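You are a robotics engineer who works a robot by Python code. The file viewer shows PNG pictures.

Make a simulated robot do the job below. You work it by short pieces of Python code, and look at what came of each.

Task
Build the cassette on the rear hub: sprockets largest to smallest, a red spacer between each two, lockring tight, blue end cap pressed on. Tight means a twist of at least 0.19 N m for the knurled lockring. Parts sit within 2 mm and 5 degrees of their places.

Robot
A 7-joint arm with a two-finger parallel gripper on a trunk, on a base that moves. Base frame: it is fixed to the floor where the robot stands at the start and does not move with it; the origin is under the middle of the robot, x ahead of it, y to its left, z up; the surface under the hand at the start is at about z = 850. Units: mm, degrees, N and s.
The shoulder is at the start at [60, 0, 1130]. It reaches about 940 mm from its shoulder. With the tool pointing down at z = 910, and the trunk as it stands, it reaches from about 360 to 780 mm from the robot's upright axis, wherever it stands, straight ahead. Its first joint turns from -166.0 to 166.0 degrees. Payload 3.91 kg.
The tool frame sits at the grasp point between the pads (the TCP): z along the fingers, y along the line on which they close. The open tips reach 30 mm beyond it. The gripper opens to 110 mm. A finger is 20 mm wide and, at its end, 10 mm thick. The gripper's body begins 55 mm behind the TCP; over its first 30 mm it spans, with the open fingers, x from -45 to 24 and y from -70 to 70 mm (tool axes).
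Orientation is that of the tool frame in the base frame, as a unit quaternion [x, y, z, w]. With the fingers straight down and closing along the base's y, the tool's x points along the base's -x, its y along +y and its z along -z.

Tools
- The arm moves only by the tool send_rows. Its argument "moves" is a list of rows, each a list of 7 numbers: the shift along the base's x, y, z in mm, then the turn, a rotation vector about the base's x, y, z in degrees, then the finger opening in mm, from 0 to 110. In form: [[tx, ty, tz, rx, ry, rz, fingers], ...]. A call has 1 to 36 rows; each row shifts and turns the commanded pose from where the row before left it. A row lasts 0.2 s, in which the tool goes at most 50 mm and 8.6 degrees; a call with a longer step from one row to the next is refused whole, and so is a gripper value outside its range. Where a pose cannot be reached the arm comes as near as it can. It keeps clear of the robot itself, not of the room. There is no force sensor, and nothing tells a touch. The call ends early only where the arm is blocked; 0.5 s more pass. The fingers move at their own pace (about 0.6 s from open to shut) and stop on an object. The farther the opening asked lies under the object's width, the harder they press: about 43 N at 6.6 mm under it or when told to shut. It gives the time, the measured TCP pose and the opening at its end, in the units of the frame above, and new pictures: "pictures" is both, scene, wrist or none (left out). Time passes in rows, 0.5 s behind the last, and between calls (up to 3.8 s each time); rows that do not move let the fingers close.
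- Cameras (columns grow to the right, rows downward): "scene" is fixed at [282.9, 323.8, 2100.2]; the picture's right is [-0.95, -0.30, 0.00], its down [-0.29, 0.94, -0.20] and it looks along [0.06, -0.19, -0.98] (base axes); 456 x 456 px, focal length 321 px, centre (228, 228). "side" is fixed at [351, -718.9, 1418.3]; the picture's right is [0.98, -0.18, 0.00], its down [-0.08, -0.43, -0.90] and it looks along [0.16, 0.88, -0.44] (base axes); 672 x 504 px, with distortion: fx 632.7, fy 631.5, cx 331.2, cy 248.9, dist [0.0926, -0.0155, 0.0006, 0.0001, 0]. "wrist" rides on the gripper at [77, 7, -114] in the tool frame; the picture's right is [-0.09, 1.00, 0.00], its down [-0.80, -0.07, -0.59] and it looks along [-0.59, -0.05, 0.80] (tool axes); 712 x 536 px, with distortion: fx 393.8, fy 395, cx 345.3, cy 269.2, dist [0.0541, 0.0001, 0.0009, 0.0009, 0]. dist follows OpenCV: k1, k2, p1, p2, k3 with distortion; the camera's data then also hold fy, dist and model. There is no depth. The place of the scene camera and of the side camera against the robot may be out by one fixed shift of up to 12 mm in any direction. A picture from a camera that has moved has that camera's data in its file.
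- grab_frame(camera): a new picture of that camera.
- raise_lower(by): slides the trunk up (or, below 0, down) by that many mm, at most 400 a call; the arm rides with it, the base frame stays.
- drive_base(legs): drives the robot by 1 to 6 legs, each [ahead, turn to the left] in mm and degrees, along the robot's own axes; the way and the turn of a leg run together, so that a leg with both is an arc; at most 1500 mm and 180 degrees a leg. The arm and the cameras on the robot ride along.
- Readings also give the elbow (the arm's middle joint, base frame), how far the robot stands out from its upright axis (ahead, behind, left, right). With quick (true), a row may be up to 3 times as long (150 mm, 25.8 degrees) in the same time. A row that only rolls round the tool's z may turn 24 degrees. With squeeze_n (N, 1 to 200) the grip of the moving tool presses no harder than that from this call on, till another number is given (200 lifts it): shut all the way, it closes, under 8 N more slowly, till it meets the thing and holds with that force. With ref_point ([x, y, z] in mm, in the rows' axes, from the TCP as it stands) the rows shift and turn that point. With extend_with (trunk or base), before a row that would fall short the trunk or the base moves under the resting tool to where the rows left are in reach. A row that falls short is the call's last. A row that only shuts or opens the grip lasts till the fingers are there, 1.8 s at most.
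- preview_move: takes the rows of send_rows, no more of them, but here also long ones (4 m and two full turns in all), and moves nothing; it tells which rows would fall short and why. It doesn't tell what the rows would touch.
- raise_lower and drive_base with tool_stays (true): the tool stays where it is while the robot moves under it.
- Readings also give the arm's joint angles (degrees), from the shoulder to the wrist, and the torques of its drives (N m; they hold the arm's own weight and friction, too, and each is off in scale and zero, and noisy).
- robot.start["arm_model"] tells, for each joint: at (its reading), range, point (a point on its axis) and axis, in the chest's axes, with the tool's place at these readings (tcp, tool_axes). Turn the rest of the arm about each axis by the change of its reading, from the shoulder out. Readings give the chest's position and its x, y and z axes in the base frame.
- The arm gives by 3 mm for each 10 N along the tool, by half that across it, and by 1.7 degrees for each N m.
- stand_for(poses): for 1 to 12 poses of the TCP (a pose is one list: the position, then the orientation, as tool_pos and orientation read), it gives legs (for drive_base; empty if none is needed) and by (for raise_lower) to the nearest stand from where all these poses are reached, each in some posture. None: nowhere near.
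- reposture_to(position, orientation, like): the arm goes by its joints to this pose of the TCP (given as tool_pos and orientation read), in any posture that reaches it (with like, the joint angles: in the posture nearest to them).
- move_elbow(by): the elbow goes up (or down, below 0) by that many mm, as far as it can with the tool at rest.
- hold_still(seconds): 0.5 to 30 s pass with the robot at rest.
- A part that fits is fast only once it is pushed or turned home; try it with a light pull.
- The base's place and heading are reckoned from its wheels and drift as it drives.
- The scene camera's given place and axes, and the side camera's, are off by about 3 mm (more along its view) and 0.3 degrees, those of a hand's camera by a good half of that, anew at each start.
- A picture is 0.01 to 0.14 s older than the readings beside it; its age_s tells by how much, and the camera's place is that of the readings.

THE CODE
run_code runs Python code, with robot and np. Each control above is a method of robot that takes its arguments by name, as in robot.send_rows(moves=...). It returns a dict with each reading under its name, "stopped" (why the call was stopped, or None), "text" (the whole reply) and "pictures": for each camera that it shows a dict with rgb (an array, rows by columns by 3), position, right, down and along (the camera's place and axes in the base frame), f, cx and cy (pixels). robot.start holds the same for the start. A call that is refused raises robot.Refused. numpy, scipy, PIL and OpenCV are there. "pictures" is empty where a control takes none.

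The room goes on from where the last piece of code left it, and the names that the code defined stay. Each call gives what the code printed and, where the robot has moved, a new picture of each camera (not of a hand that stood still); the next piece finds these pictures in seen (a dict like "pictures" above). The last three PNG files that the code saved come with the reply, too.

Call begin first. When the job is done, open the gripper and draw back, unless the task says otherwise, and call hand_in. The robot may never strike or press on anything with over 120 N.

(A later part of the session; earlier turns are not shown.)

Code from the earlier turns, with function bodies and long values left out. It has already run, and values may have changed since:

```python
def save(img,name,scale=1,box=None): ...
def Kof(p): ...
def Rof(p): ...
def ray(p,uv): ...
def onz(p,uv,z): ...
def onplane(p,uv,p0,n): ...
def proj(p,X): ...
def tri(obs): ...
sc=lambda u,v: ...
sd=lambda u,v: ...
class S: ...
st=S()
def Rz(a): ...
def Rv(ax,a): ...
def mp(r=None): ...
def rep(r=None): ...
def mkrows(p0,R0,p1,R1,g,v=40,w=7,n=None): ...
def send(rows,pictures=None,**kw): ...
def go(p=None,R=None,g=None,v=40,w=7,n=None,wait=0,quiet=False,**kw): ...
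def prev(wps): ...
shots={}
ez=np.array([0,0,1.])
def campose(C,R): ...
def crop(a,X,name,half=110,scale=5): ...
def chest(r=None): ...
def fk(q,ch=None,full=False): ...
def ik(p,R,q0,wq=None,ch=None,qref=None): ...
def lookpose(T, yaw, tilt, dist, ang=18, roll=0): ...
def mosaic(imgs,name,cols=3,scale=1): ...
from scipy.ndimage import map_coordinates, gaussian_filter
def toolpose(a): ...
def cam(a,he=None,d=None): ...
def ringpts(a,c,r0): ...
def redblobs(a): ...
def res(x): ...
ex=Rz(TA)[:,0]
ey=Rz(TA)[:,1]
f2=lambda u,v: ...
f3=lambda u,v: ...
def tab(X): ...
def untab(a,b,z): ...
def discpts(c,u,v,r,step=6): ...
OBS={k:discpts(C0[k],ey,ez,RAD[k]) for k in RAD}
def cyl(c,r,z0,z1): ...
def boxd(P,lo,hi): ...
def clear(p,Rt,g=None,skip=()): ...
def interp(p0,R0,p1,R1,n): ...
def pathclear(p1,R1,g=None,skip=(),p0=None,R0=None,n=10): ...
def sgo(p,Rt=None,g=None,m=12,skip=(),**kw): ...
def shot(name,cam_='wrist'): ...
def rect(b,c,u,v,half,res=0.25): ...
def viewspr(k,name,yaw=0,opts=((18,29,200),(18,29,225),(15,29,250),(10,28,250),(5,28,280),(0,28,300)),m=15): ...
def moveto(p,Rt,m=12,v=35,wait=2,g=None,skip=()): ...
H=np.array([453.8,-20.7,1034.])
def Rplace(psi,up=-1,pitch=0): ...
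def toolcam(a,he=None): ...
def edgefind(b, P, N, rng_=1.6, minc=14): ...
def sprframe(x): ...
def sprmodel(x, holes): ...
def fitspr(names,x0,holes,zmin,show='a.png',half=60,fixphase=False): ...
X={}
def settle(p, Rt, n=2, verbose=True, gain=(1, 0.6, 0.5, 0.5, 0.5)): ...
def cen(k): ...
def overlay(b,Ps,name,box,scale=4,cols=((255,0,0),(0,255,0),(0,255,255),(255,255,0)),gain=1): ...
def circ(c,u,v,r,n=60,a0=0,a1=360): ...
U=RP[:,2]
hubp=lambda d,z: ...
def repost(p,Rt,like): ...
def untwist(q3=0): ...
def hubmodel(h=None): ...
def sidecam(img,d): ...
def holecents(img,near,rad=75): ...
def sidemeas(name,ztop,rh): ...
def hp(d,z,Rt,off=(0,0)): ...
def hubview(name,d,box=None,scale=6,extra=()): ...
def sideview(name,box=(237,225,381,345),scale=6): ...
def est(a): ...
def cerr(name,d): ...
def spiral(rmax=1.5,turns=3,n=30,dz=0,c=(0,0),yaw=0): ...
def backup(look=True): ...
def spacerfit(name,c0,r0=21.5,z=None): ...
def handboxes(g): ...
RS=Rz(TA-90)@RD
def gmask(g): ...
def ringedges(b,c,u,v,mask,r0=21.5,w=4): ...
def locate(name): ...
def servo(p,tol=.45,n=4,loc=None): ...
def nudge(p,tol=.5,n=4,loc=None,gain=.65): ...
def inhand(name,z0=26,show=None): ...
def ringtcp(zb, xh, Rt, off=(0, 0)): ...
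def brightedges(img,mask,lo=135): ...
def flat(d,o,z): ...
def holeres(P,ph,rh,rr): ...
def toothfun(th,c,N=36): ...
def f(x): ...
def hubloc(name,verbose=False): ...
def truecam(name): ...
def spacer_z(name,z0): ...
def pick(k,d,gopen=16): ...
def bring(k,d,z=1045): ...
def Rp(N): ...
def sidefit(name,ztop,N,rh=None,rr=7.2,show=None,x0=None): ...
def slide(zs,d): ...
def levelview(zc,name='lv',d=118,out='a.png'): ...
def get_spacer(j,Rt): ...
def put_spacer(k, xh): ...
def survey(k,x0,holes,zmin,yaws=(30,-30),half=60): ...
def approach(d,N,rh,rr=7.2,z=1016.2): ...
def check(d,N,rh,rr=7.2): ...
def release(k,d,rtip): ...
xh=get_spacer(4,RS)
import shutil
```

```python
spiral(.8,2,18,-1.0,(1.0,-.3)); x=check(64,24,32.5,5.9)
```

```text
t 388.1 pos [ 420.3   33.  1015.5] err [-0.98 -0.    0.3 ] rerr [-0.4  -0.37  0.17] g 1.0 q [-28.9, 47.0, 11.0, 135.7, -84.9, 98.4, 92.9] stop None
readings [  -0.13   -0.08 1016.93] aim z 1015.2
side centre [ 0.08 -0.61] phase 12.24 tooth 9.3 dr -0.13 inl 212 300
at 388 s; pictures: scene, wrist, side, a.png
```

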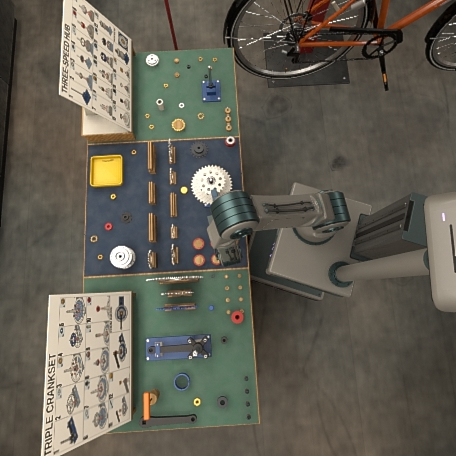

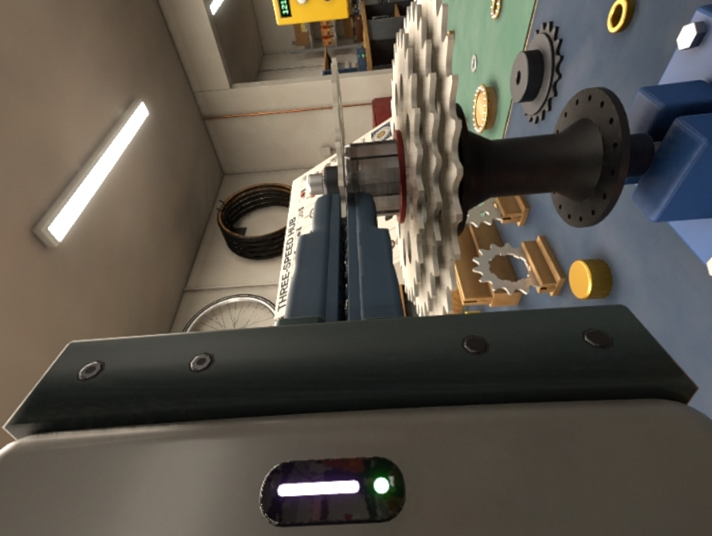

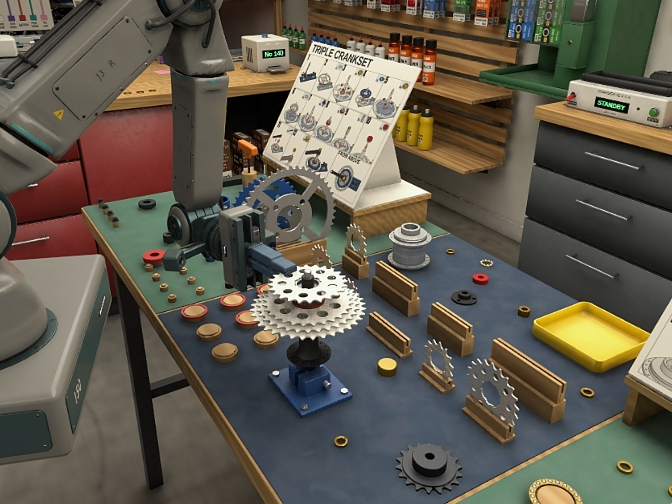

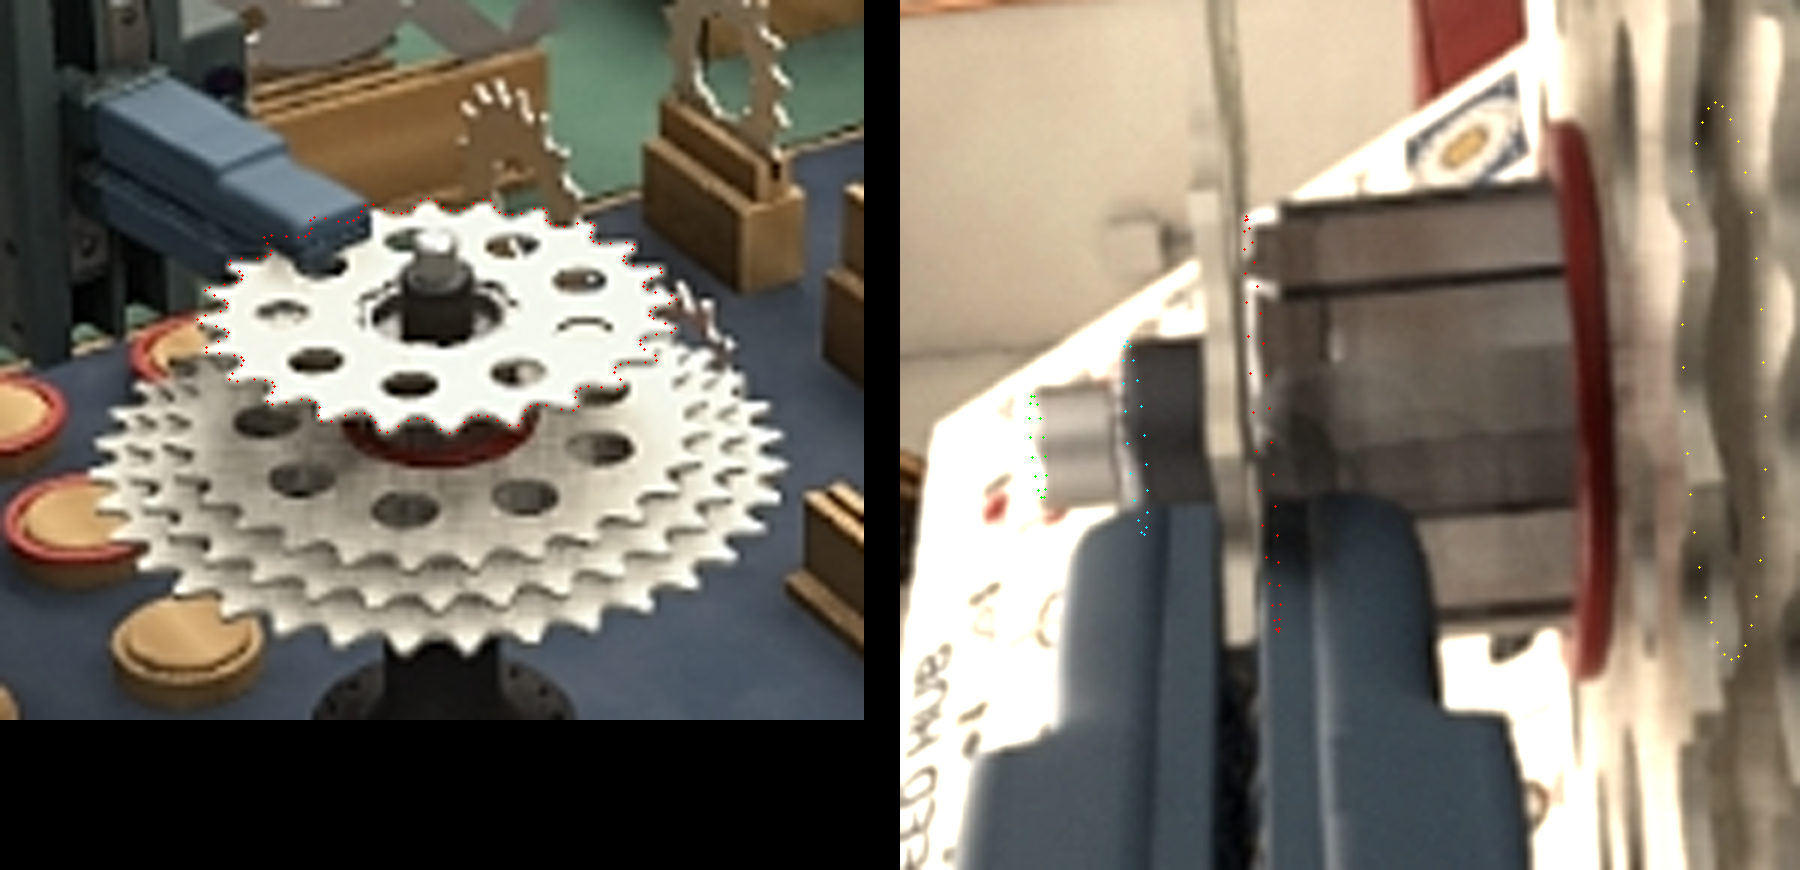

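```python
spiral(1.4,3,30,0,tuple(.3*U[:2])); x=check(64,24,32.5,5.9)
```

```text
t 394.4 pos [ 420.2   33.  1015.7] err [-1.23  0.26  0.5 ] rerr [-0.35 -0.27  0.07] g 1.0 q [-29.0, 46.8, 11.0, 135.7, -84.8, 98.2, 92.7] stop None
readings [  -0.53   -0.95 1016.94] aim z 1015.2
side centre [-0.41 -0.85] phase 11.52 tooth 9.18 dr 0.01 inl 236 310
at 394 s; pictures: scene, wrist, side, a.png
```

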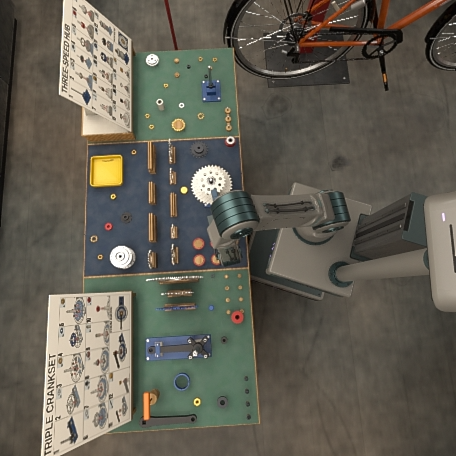

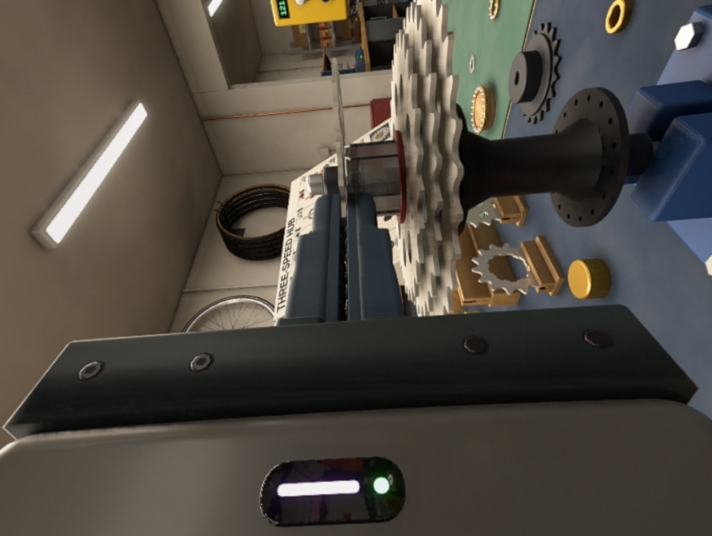

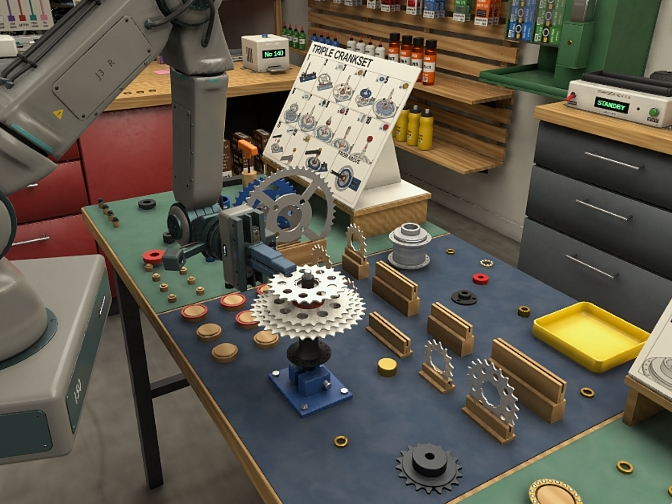

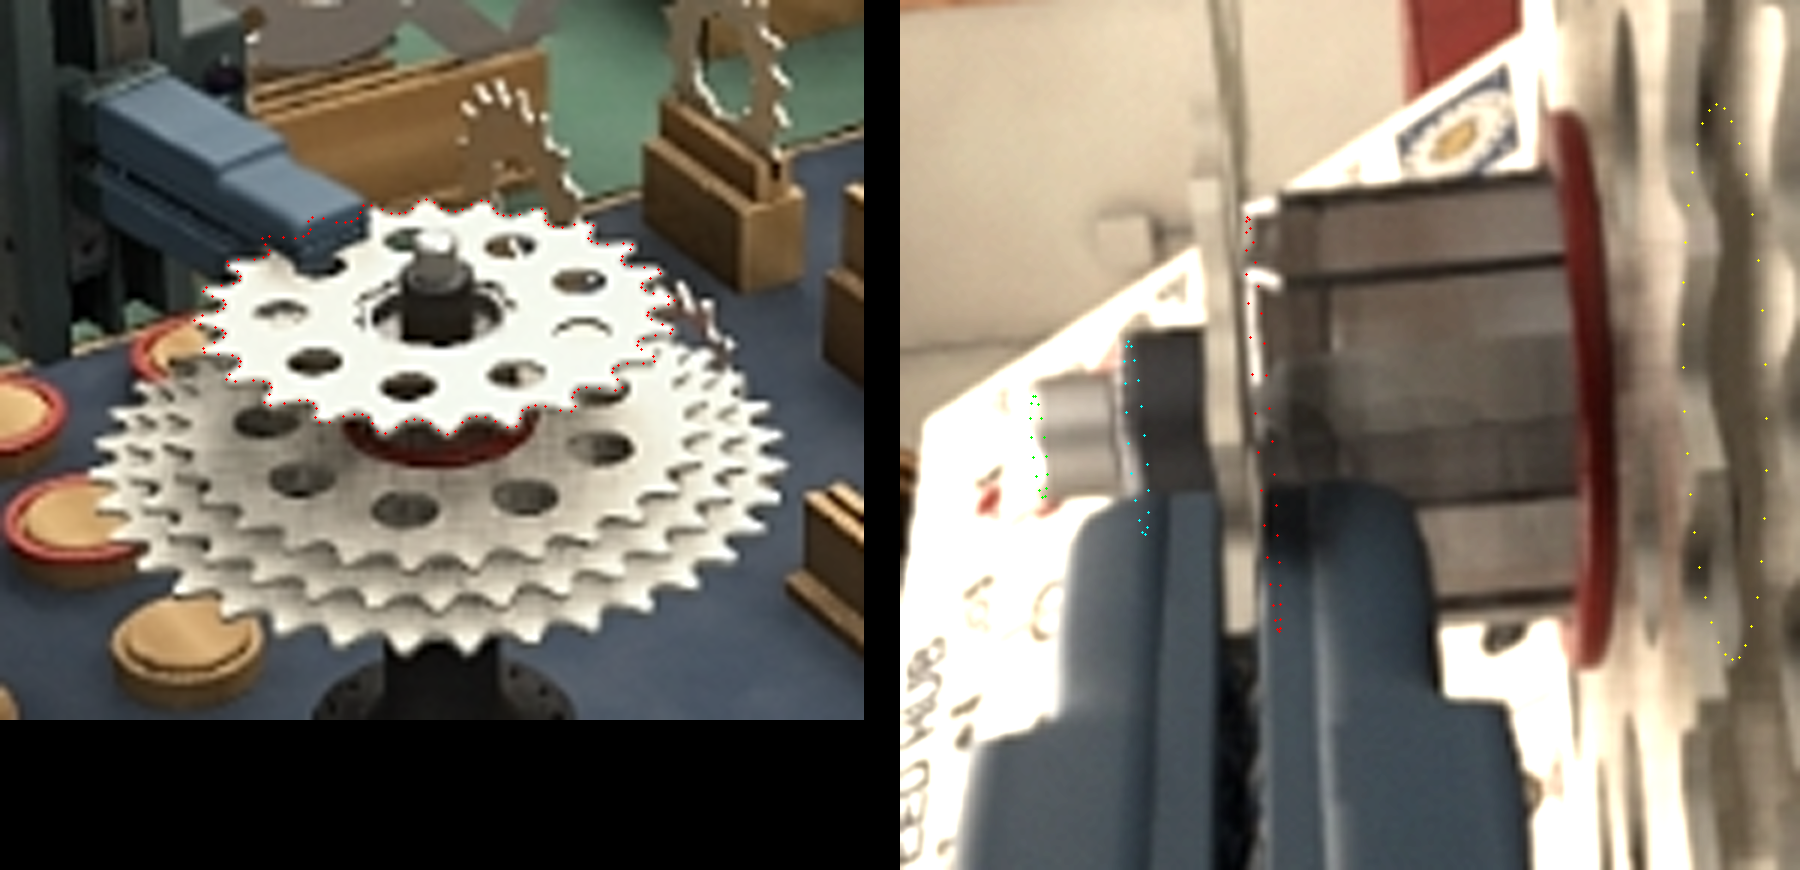

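```python
def conez(name):
    b=cam(shots[name]); dd=np.r_[H[:2]-b['position'][:2],0]; dd/=np.linalg.norm(dd); sv=np.cross(dd,ez)
    zz=np.arange(1022.5,1031,.05); g=b['rgb'].astype(float).mean(2); pr=[]
    for s_ in np.arange(-1,4.1,.5):
        uv=proj(b,np.array([H[0],H[1],0])-dd*np.sqrt(7.5**2-s_**2)+sv*s_+np.outer(zz,ez)); pr.append(map_coordinates(g,[uv[:,1],uv[:,0]],order=1))
    pr=np.mean(pr,0); gr=np.gradient(gaussian_filter(pr,4)); i=np.argmax(gr>.6*gr.max()); i+=np.argmax(gr[i:i+14])
    return zz[i],pr[::12]
for n in ['p2','p3','p4','p5','p6','p7','r1','r2','r3','r4','r5','lv']: z,pr=conez(n); print(n,round(est(shots[n])[2],1),round(z,2),np.round(pr))
```

```text
p2 1019.9 1026.55 [111. 125. 124. 125. 112.  66.  56.  86.  93.  98. 104. 104. 105. 106. 108.]
p3 1018.0 1026.2 [121. 109.  59.  34.  39.  53.  76. 110.  94. 104. 106. 106. 106. 108. 110.]
p4 1016.3 1026.65 [ 61.  36.  38.  39.  39.  45.  58.  93. 103.  99. 108. 109. 110. 112. 115.]
p5 1015.4 1026.9 [ 35.  36.  36.  36.  37.  39.  51.  74. 115.  97. 105. 110. 111. 112. 113.]
p6 983.9 1027.5 [ 53.  53.  54.  54.  55.  55.  57.  63.  91. 146. 151. 152. 153. 152. 153.]
p7 980.5 1025.65 [ 47.  47.  48.  49.  60.  84. 117. 135. 138. 139. 140. 141. 142. 143. 145.]
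r1 1030.9 1026.6 [18. 21. 21. 21. 20. 26. 42. 77. 99. 73. 91. 96. 98. 93. 69.]
r2 1016.4 1026.65 [ 37.  38.  38.  39.  39.  46.  64.  97. 107. 104. 117. 119. 120. 120. 122.]
r3 1002.0 1027.3 [ 45.  45.  46.  47.  48.  48.  50.  63.  96. 124. 125. 131. 132. 132. 134.]
r4 1002.0 1026.6 [ 42.  42.  43.  43.  44.  53.  69. 101. 119. 124. 128. 128. 130. 131. 132.]
r5 1008.2 1026.1 [ 38.  39.  40.  40.  42.  57.  87. 111. 104. 117. 119. 119. 120. 121. 122.]
lv 992.9 1026.55 [ 44.  44.  45.  45.  45.  51.  69.  94. 123. 129. 135. 136. 137. 138. 139.]
at 394 s; pictures: none, as the robot has not moved
```

```python
def sprpos(d,N,rh,rr):
    shot('r1'); shot('r1s','side'); c=cerr('r1',d); dz=1026.6-conez('r1')[0]
    if abs(dz)>1.5: dz=0
    z=c[2]+dz; x=sidefit('r1s',z+1,N,rh,rr); print('   readings',c,'z',round(z,2)); return np.r_[x[:2],z],x[2]
AIM=np.array([-.2,-.1])
def servo2(d,N,rh,rr,z=1018.6,n=6,tol=.35):
    for i in range(n):
        c,ph=sprpos(d,N,rh,rr); e=c-np.r_[AIM,z]
        if np.abs(e[:2]).max()<tol and abs(e[2])<.7: break
        go(st.p-.65*e,wait=2,quiet=True)
    return c
go(st.p+[0,0,3.3],wait=2,quiet=True)
c=servo2(64,24,32.5,5.9)
go(st.p+[0,0,-3],v=.75,wait=2,quiet=True); x=check(64,24,32.5,5.9)
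```

```text
side centre [-0.26 -0.29] phase 11.49 tooth 8.93 dr 0.19 inl 251 306
   readings [   0.05   -0.47 1018.36] z 1018.56
readings [   0.23   -0.95 1017.12] aim z 1015.5
side centre [-0.   -0.72] phase 12.04 tooth 9.2 dr -0.07 inl 226 303
at 396 s; pictures: scene, wrist, side, a.png
```

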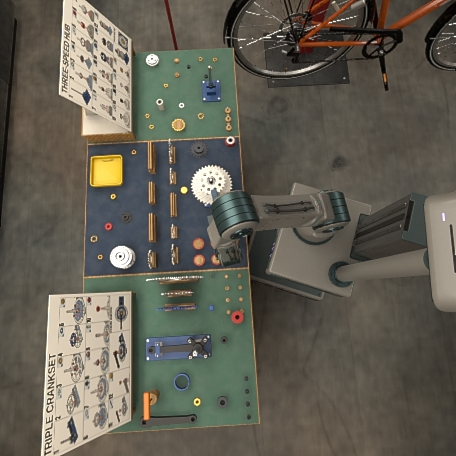

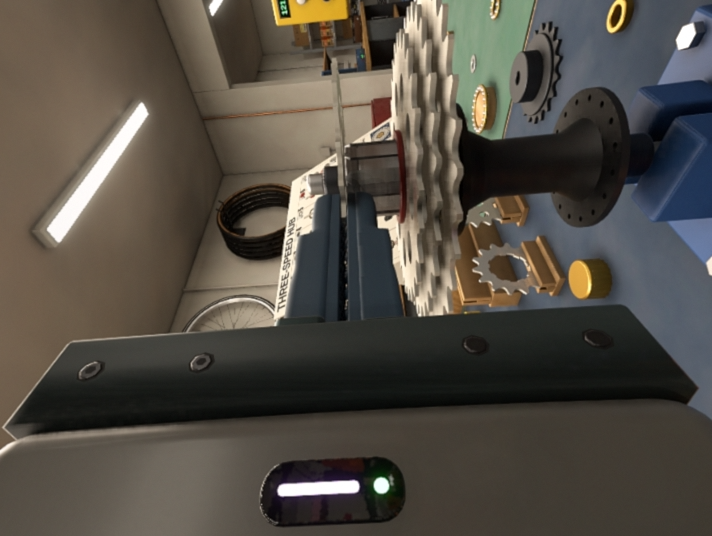

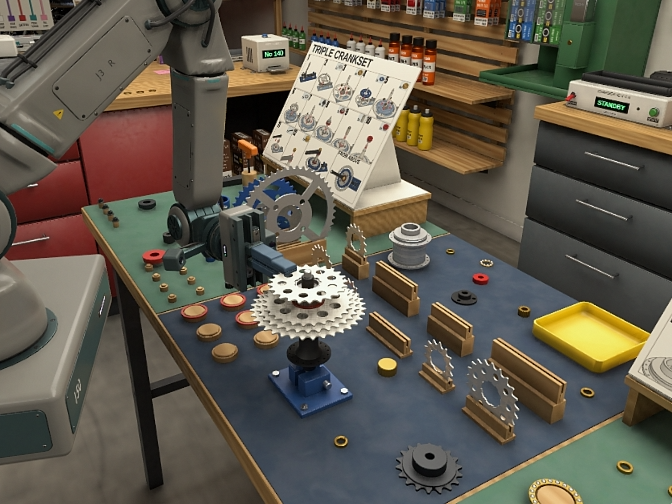

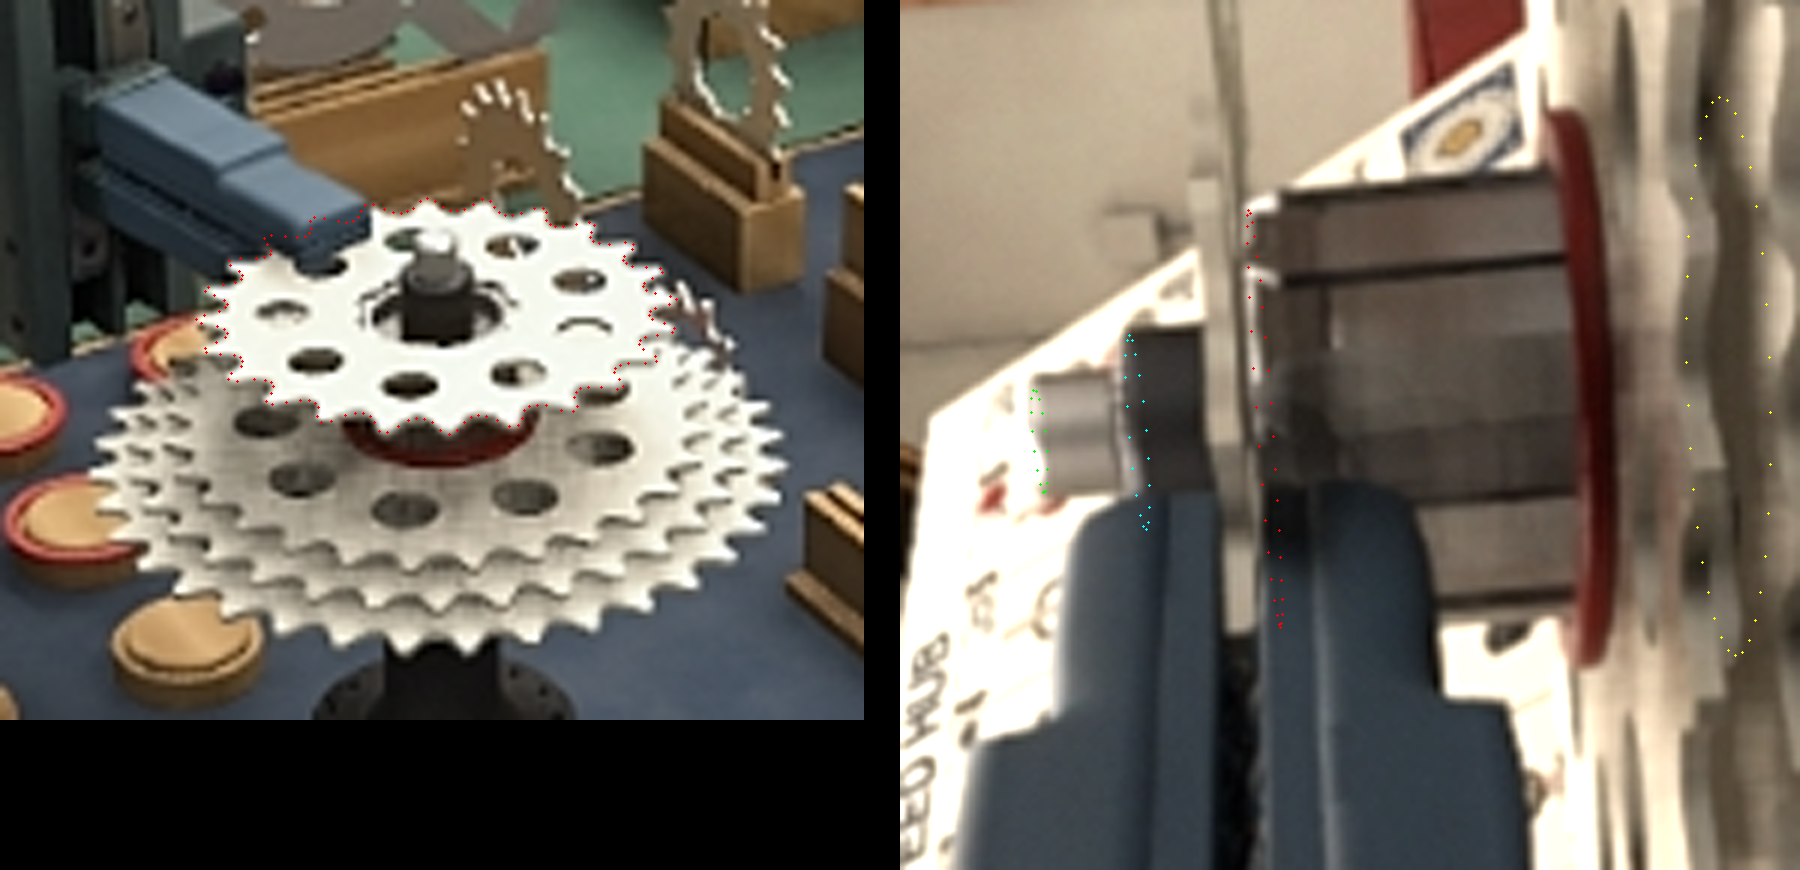

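```python
def hook(d,th=4,fwd=1.0,back=1.2,zc=1017.2,zend=1014.8):
    R0=st.R.copy(); u=R0[:,2].copy(); u[2]=0; u/=np.linalg.norm(u); ax=np.cross(ez,u); c0=st.p+R0[:,2]*d
    def to(c,t,n): 
        Rt=Rv(ax,t)@R0; go(c-Rt[:,2]*d,Rt,n=n,quiet=True)
    at=lambda f,s_,z: np.r_[c0[:2],z]+u*f+ax*s_
    to(at(0,0,1019.5),0,2); to(at(fwd,0,1019.5),th,3); to(at(fwd,0,zc-.5),th,4)
    to(at(0,.7,zc-.6),th,2); to(at(-back/2,-.7,zc-.7),th,2); to(at(-back,0,zc-.8),th,2)
    to(at(-back,0,zend+.5),0,5); to(at(0,0,zend),0,3)
hook(64); x=check(64,24,32.5,5.9)
```

```text
readings [  -0.35   -0.14 1017.33] aim z 1014.8000000000001
side centre [-0.14 -0.6 ] phase 11.7 tooth 9.36 dr 0.08 inl 237 303
at 403 s; pictures: scene, wrist, side, a.png
```

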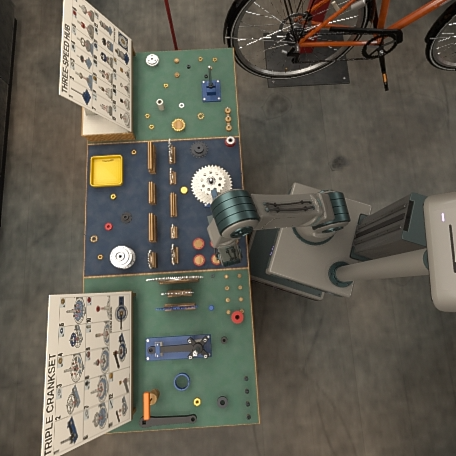

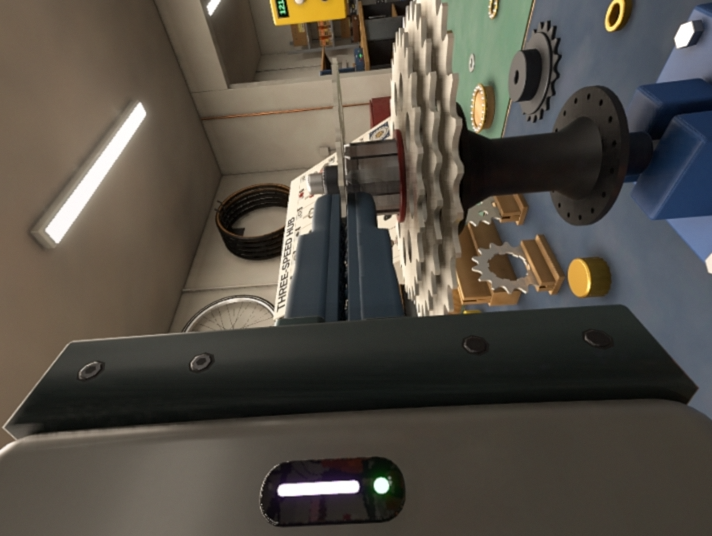

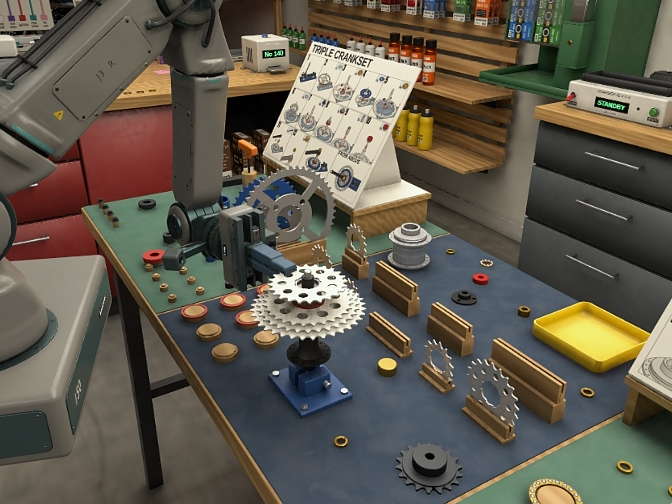

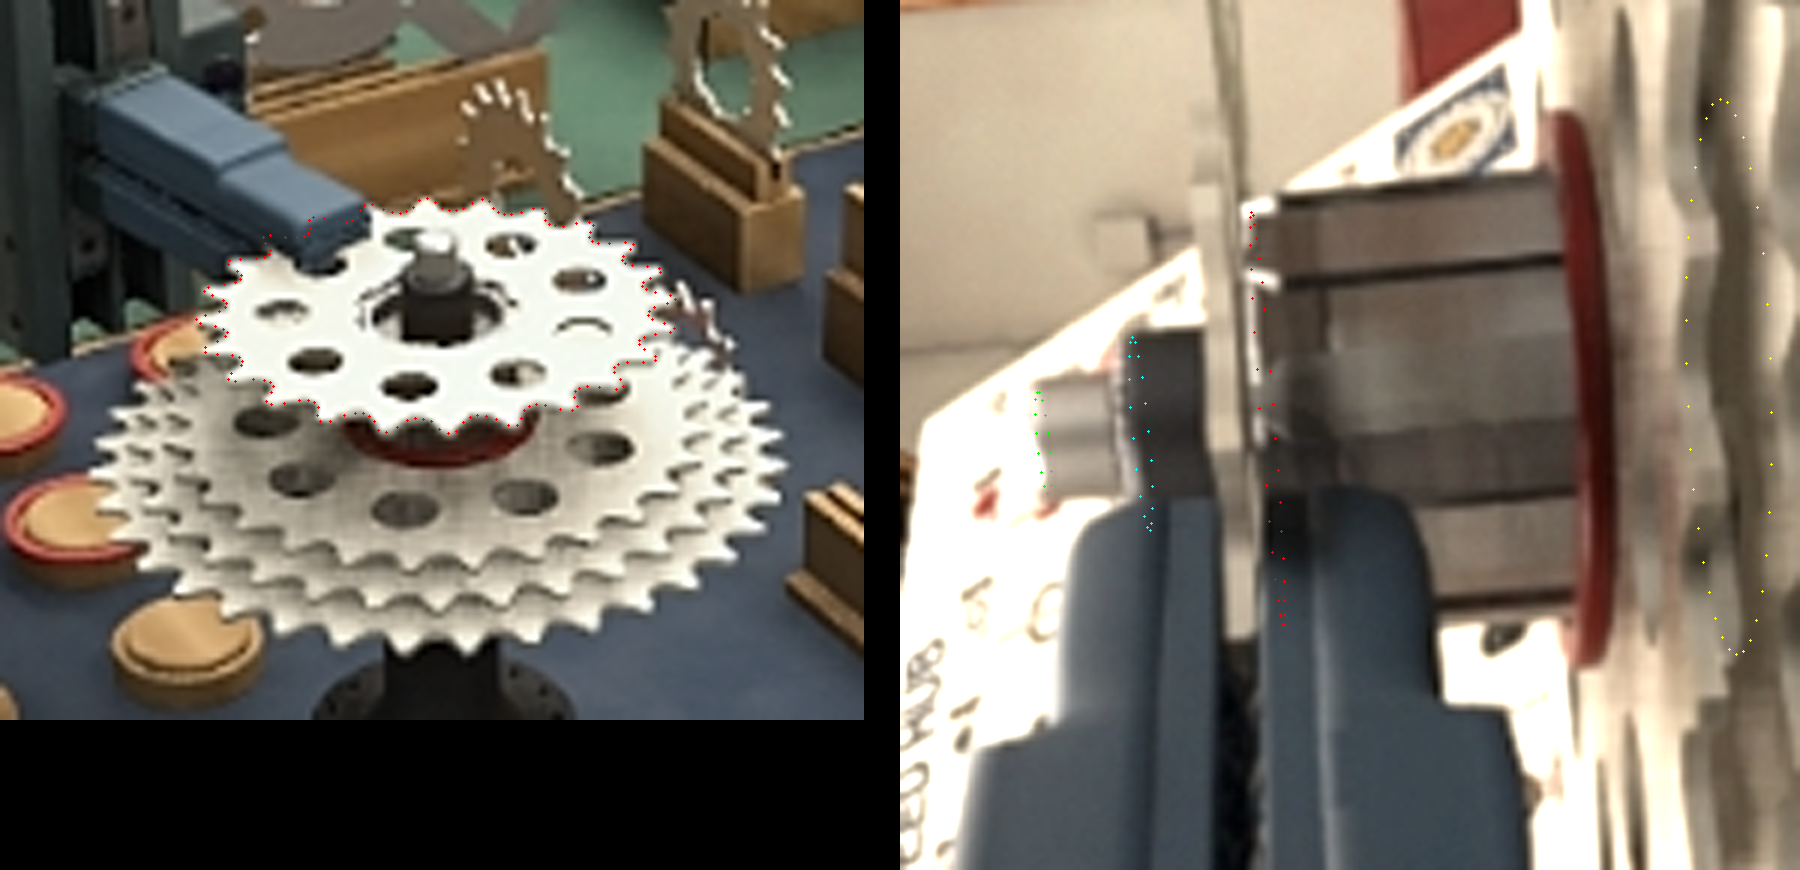

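```python
def twist(d,angs,n=3):
    R0=st.R.copy(); c0=st.p+R0[:,2]*d
    for t in angs:
        Rt=Rz(t)@R0; go(c0-Rt[:,2]*d,Rt,n=n,quiet=True)
twist(64,[-1.3]); go(wait=2,quiet=True); x=check(64,24,32.5,5.9)
```

```text
readings [  -0.19   -0.62 1017.95] aim z 1014.8000000000001
side centre [-0.58 -0.81] phase 10.95 tooth 8.64 dr 0.1 inl 226 311
at 405 s; pictures: scene, wrist, side, a.png
```

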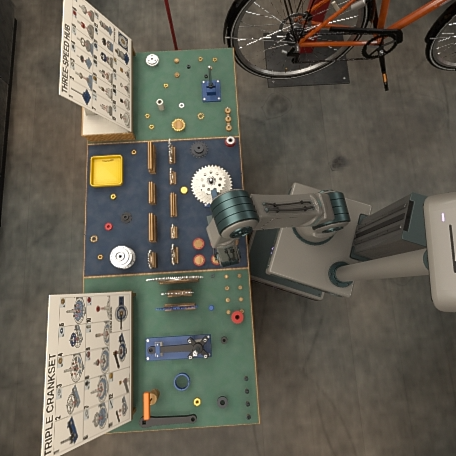

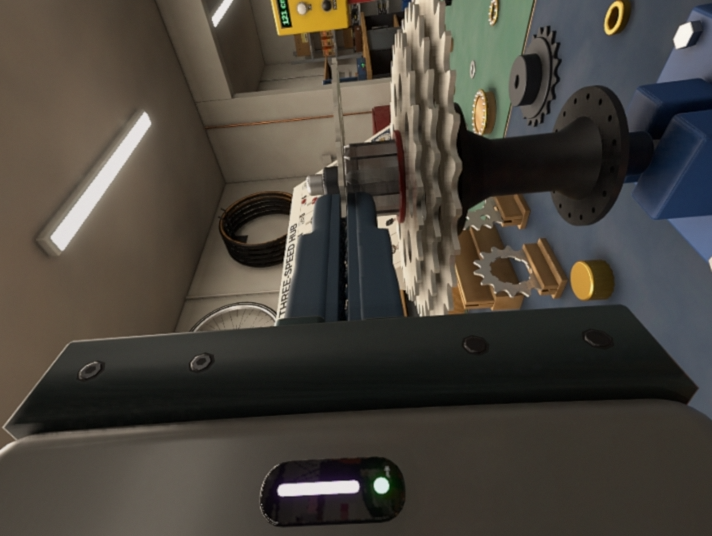

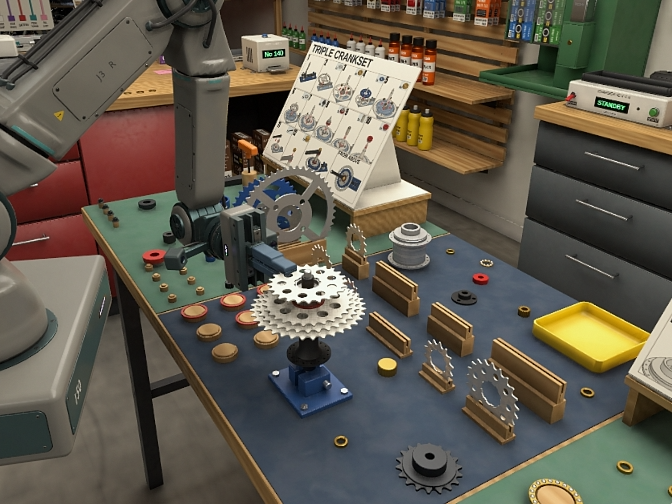

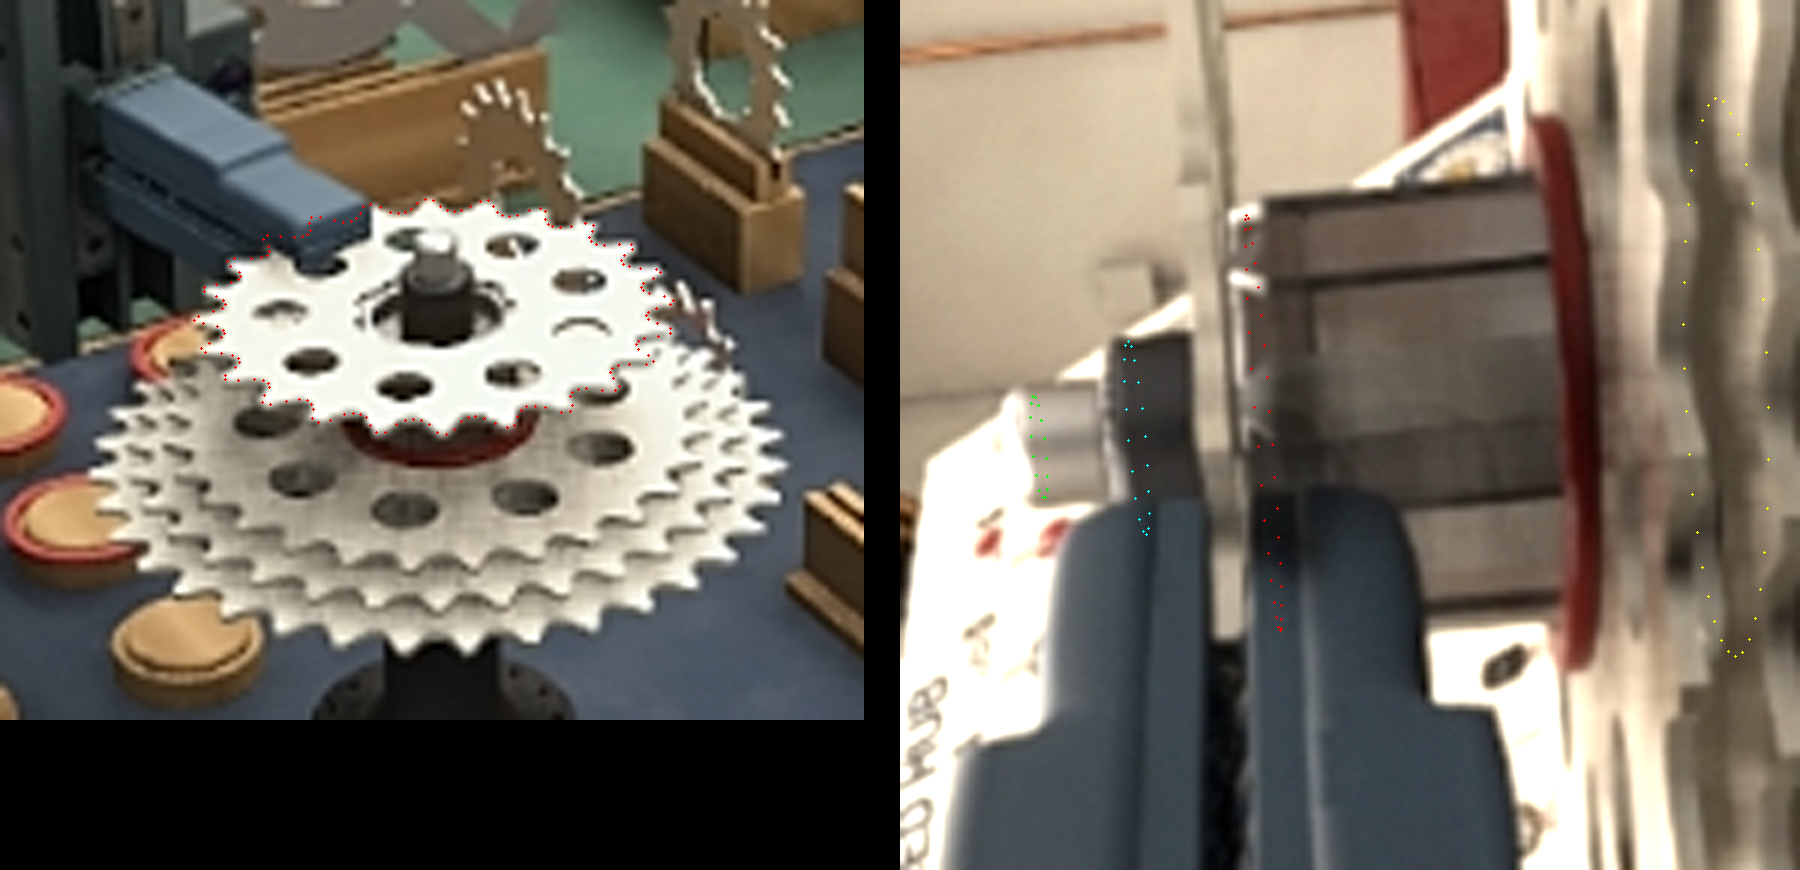

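```python
go(st.p+[0,0,4],wait=2,quiet=True)
ims=[]
for k in ['B3','A3','B2']:
    c,u,v,n=sprframe(X[k]); ims.append(rect(cam(shots[k+'_0']),c,u,v,22,.075))
for k in ['B3','A3','B2']:
    c,u,v,n=sprframe(X[k]); ims.append(rect(cam(shots[k+'_1']),c,u,v,22,.075))
mosaic(ims,'a.png',3)
print(sprpos(64,24,32.5,5.9))
save(shots['r1s']['rgb'],'b.png',14,(260,250,356,315))
```

```text
side centre [-0.02 -1.03] phase 10.66 tooth 7.91 dr 0.34 inl 245 301
   readings [  -0.37   -0.82 1019.48] z 1019.08
(array([  -0.02,   -1.03, 1019.08]), np.float64(10.663926603529843))
at 406 s; pictures: scene, wrist, side, a.png, b.png
```

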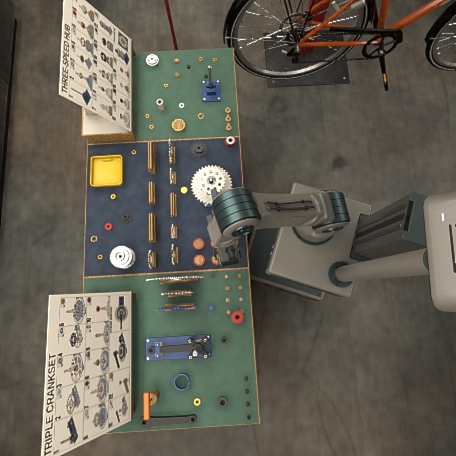

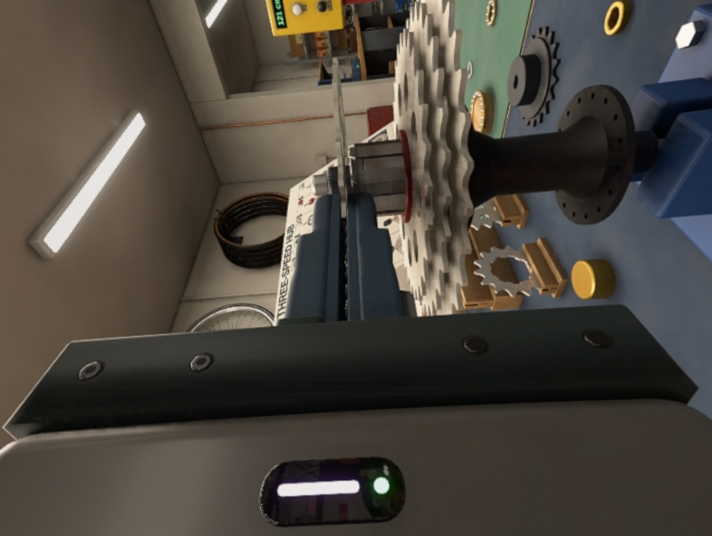

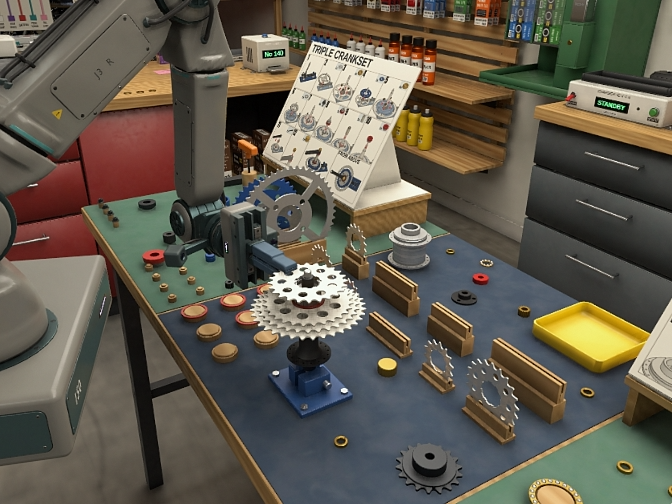

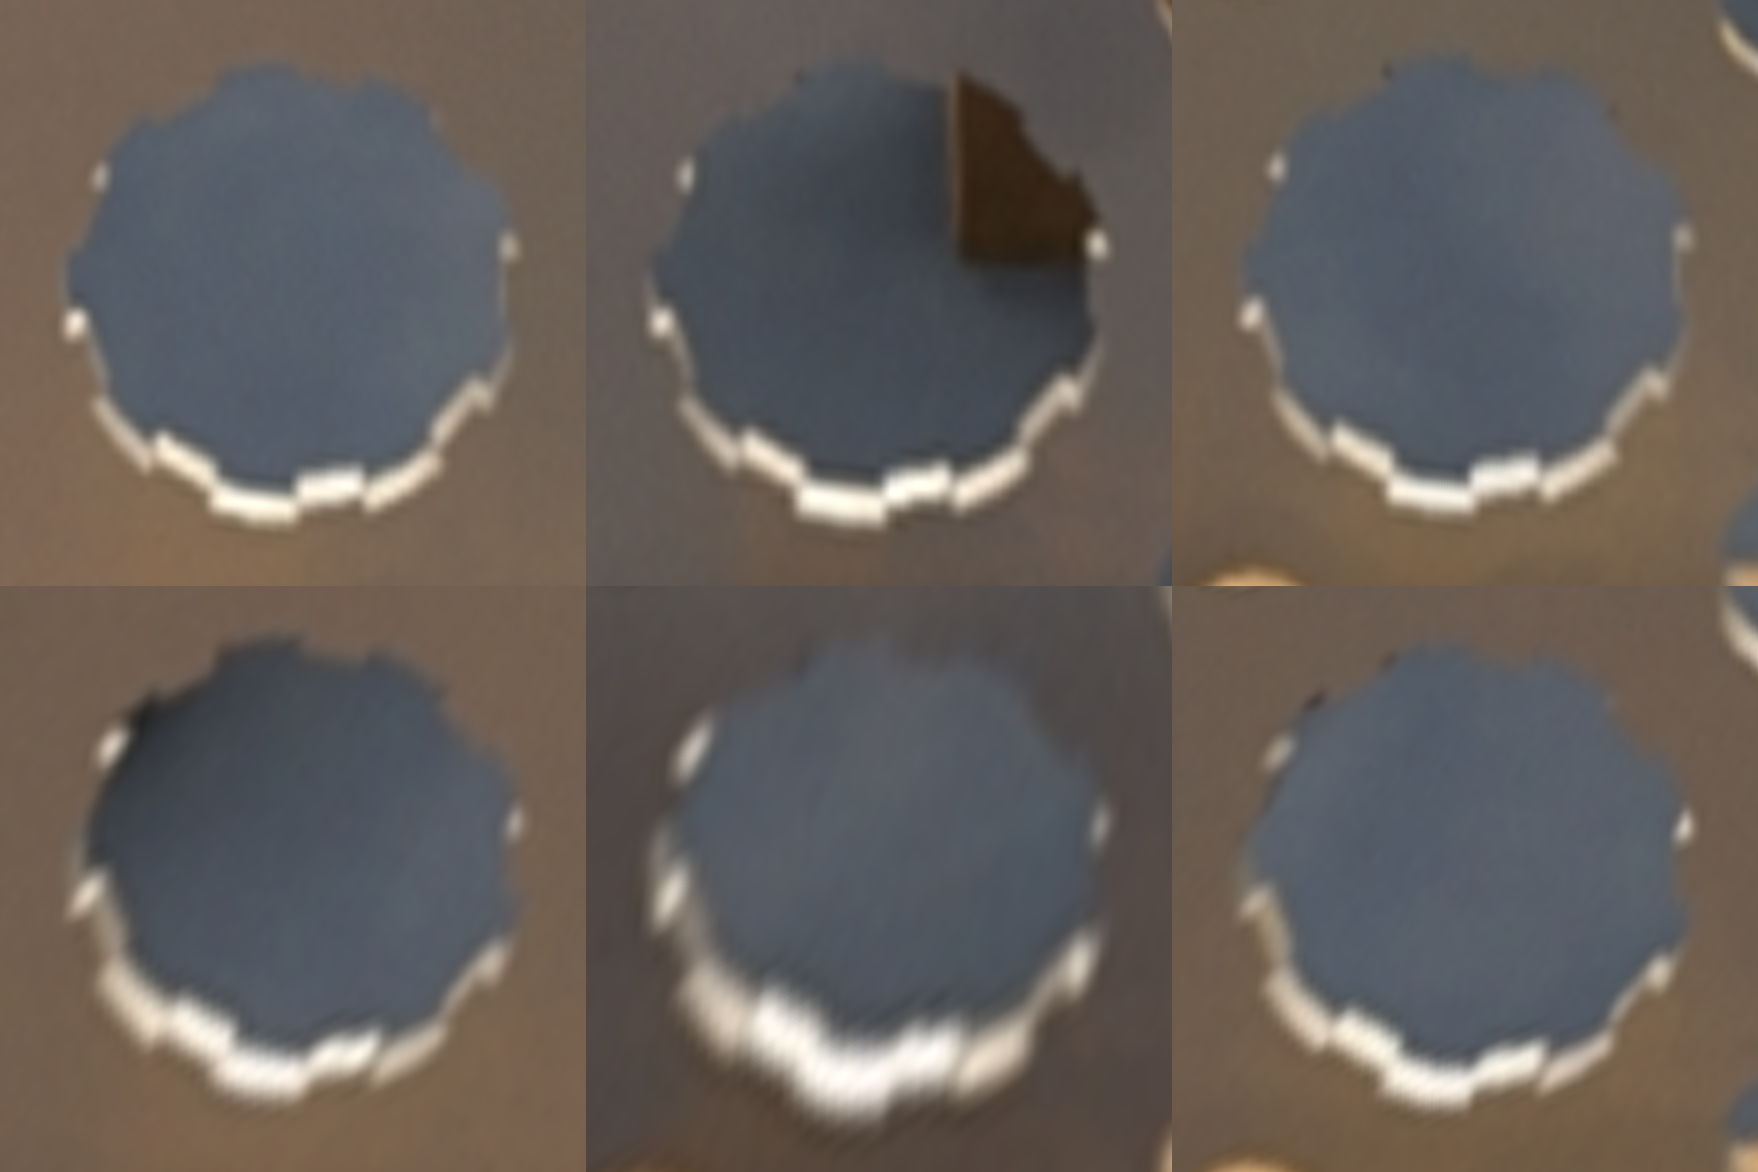

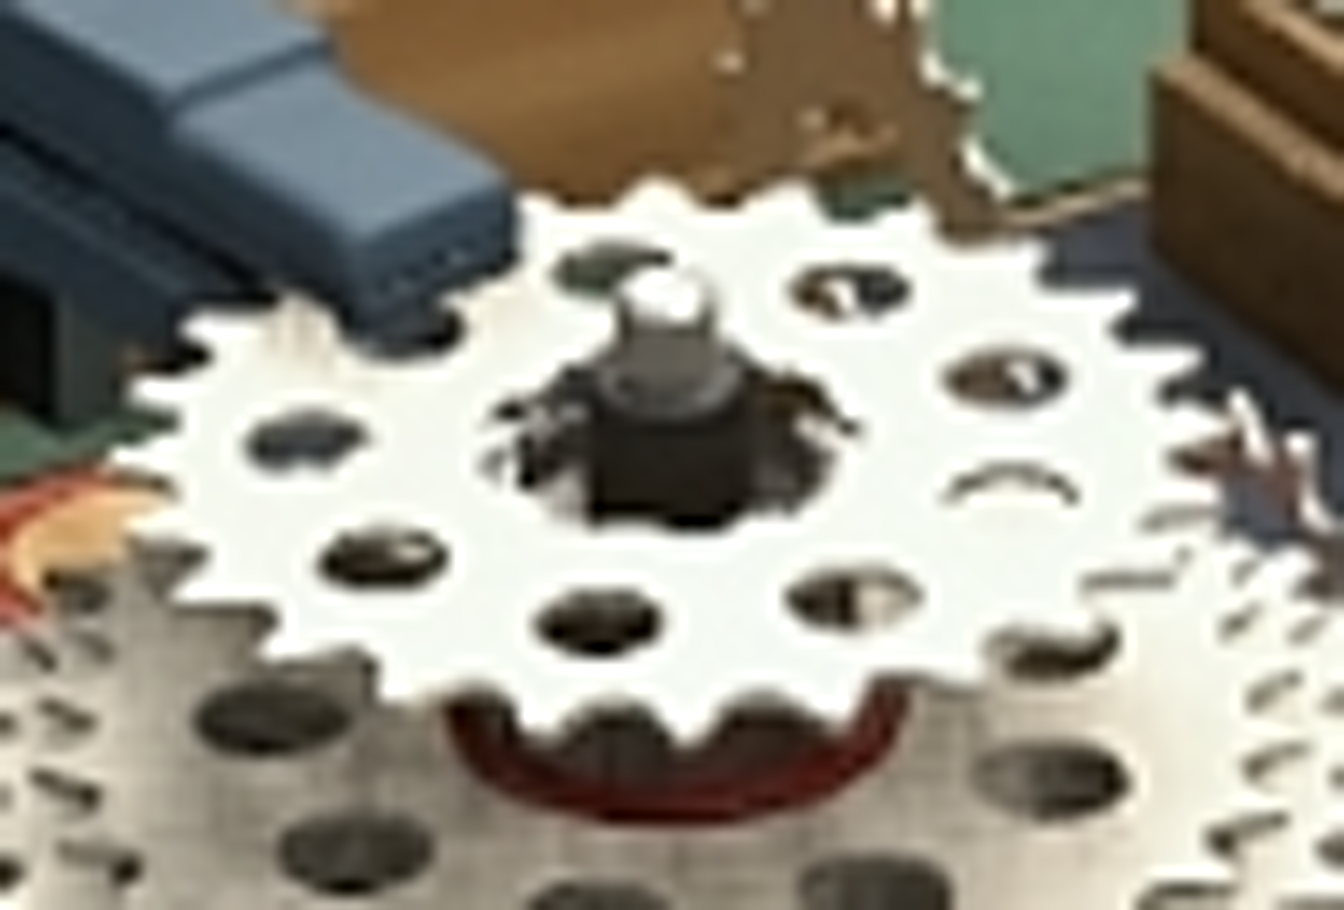

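```python
def peck(d,N,rh,rr,aims,zlow=1015.3):
    for aim in aims:
        go(np.r_[st.p[:2],1018.6],wait=1,quiet=True)
        for i in range(2):
            c,ph=sprpos(d,N,rh,rr); e=c[:2]-aim
            if np.abs(e).max()<.3: break
            go(st.p-np.r_[.7*e,0],wait=2,quiet=True)
        go(np.r_[st.p[:2],zlow],v=1.2,wait=2,quiet=True)
        x=check(d,N,rh,rr); z=cerr('r2',d)[2]+1026.6-conez('r2')[0]; print('AIM',aim,'-> z',round(z,2))
        if x[1]<-2.2 and z<1016.4: return True
    return False
print(peck(64,24,32.5,5.9,np.array([(-.2,.4),(.4,.5),(-.8,.3),(-.2,1.)])))
```

```text
side centre [0.2  0.03] phase 10.79 tooth 7.92 dr 0.48 inl 248 305
   readings [   0.11   -0.61 1018.13] z 1018.08
side centre [ 0.06 -1.1 ] phase 10.69 tooth 7.93 dr 0.41 inl 260 326
   readings [   0.12   -0.6  1018.24] z 1018.04
readings [  -0.25    1.09 1014.52] aim z 1015.3
side centre [-0.56 -3.79] phase 10.82 tooth 7.87 dr 0.14 inl 233 324
AIM [-0.2  0.4] -> z 1014.67
True
at 409 s; pictures: scene, wrist, side, a.png
```

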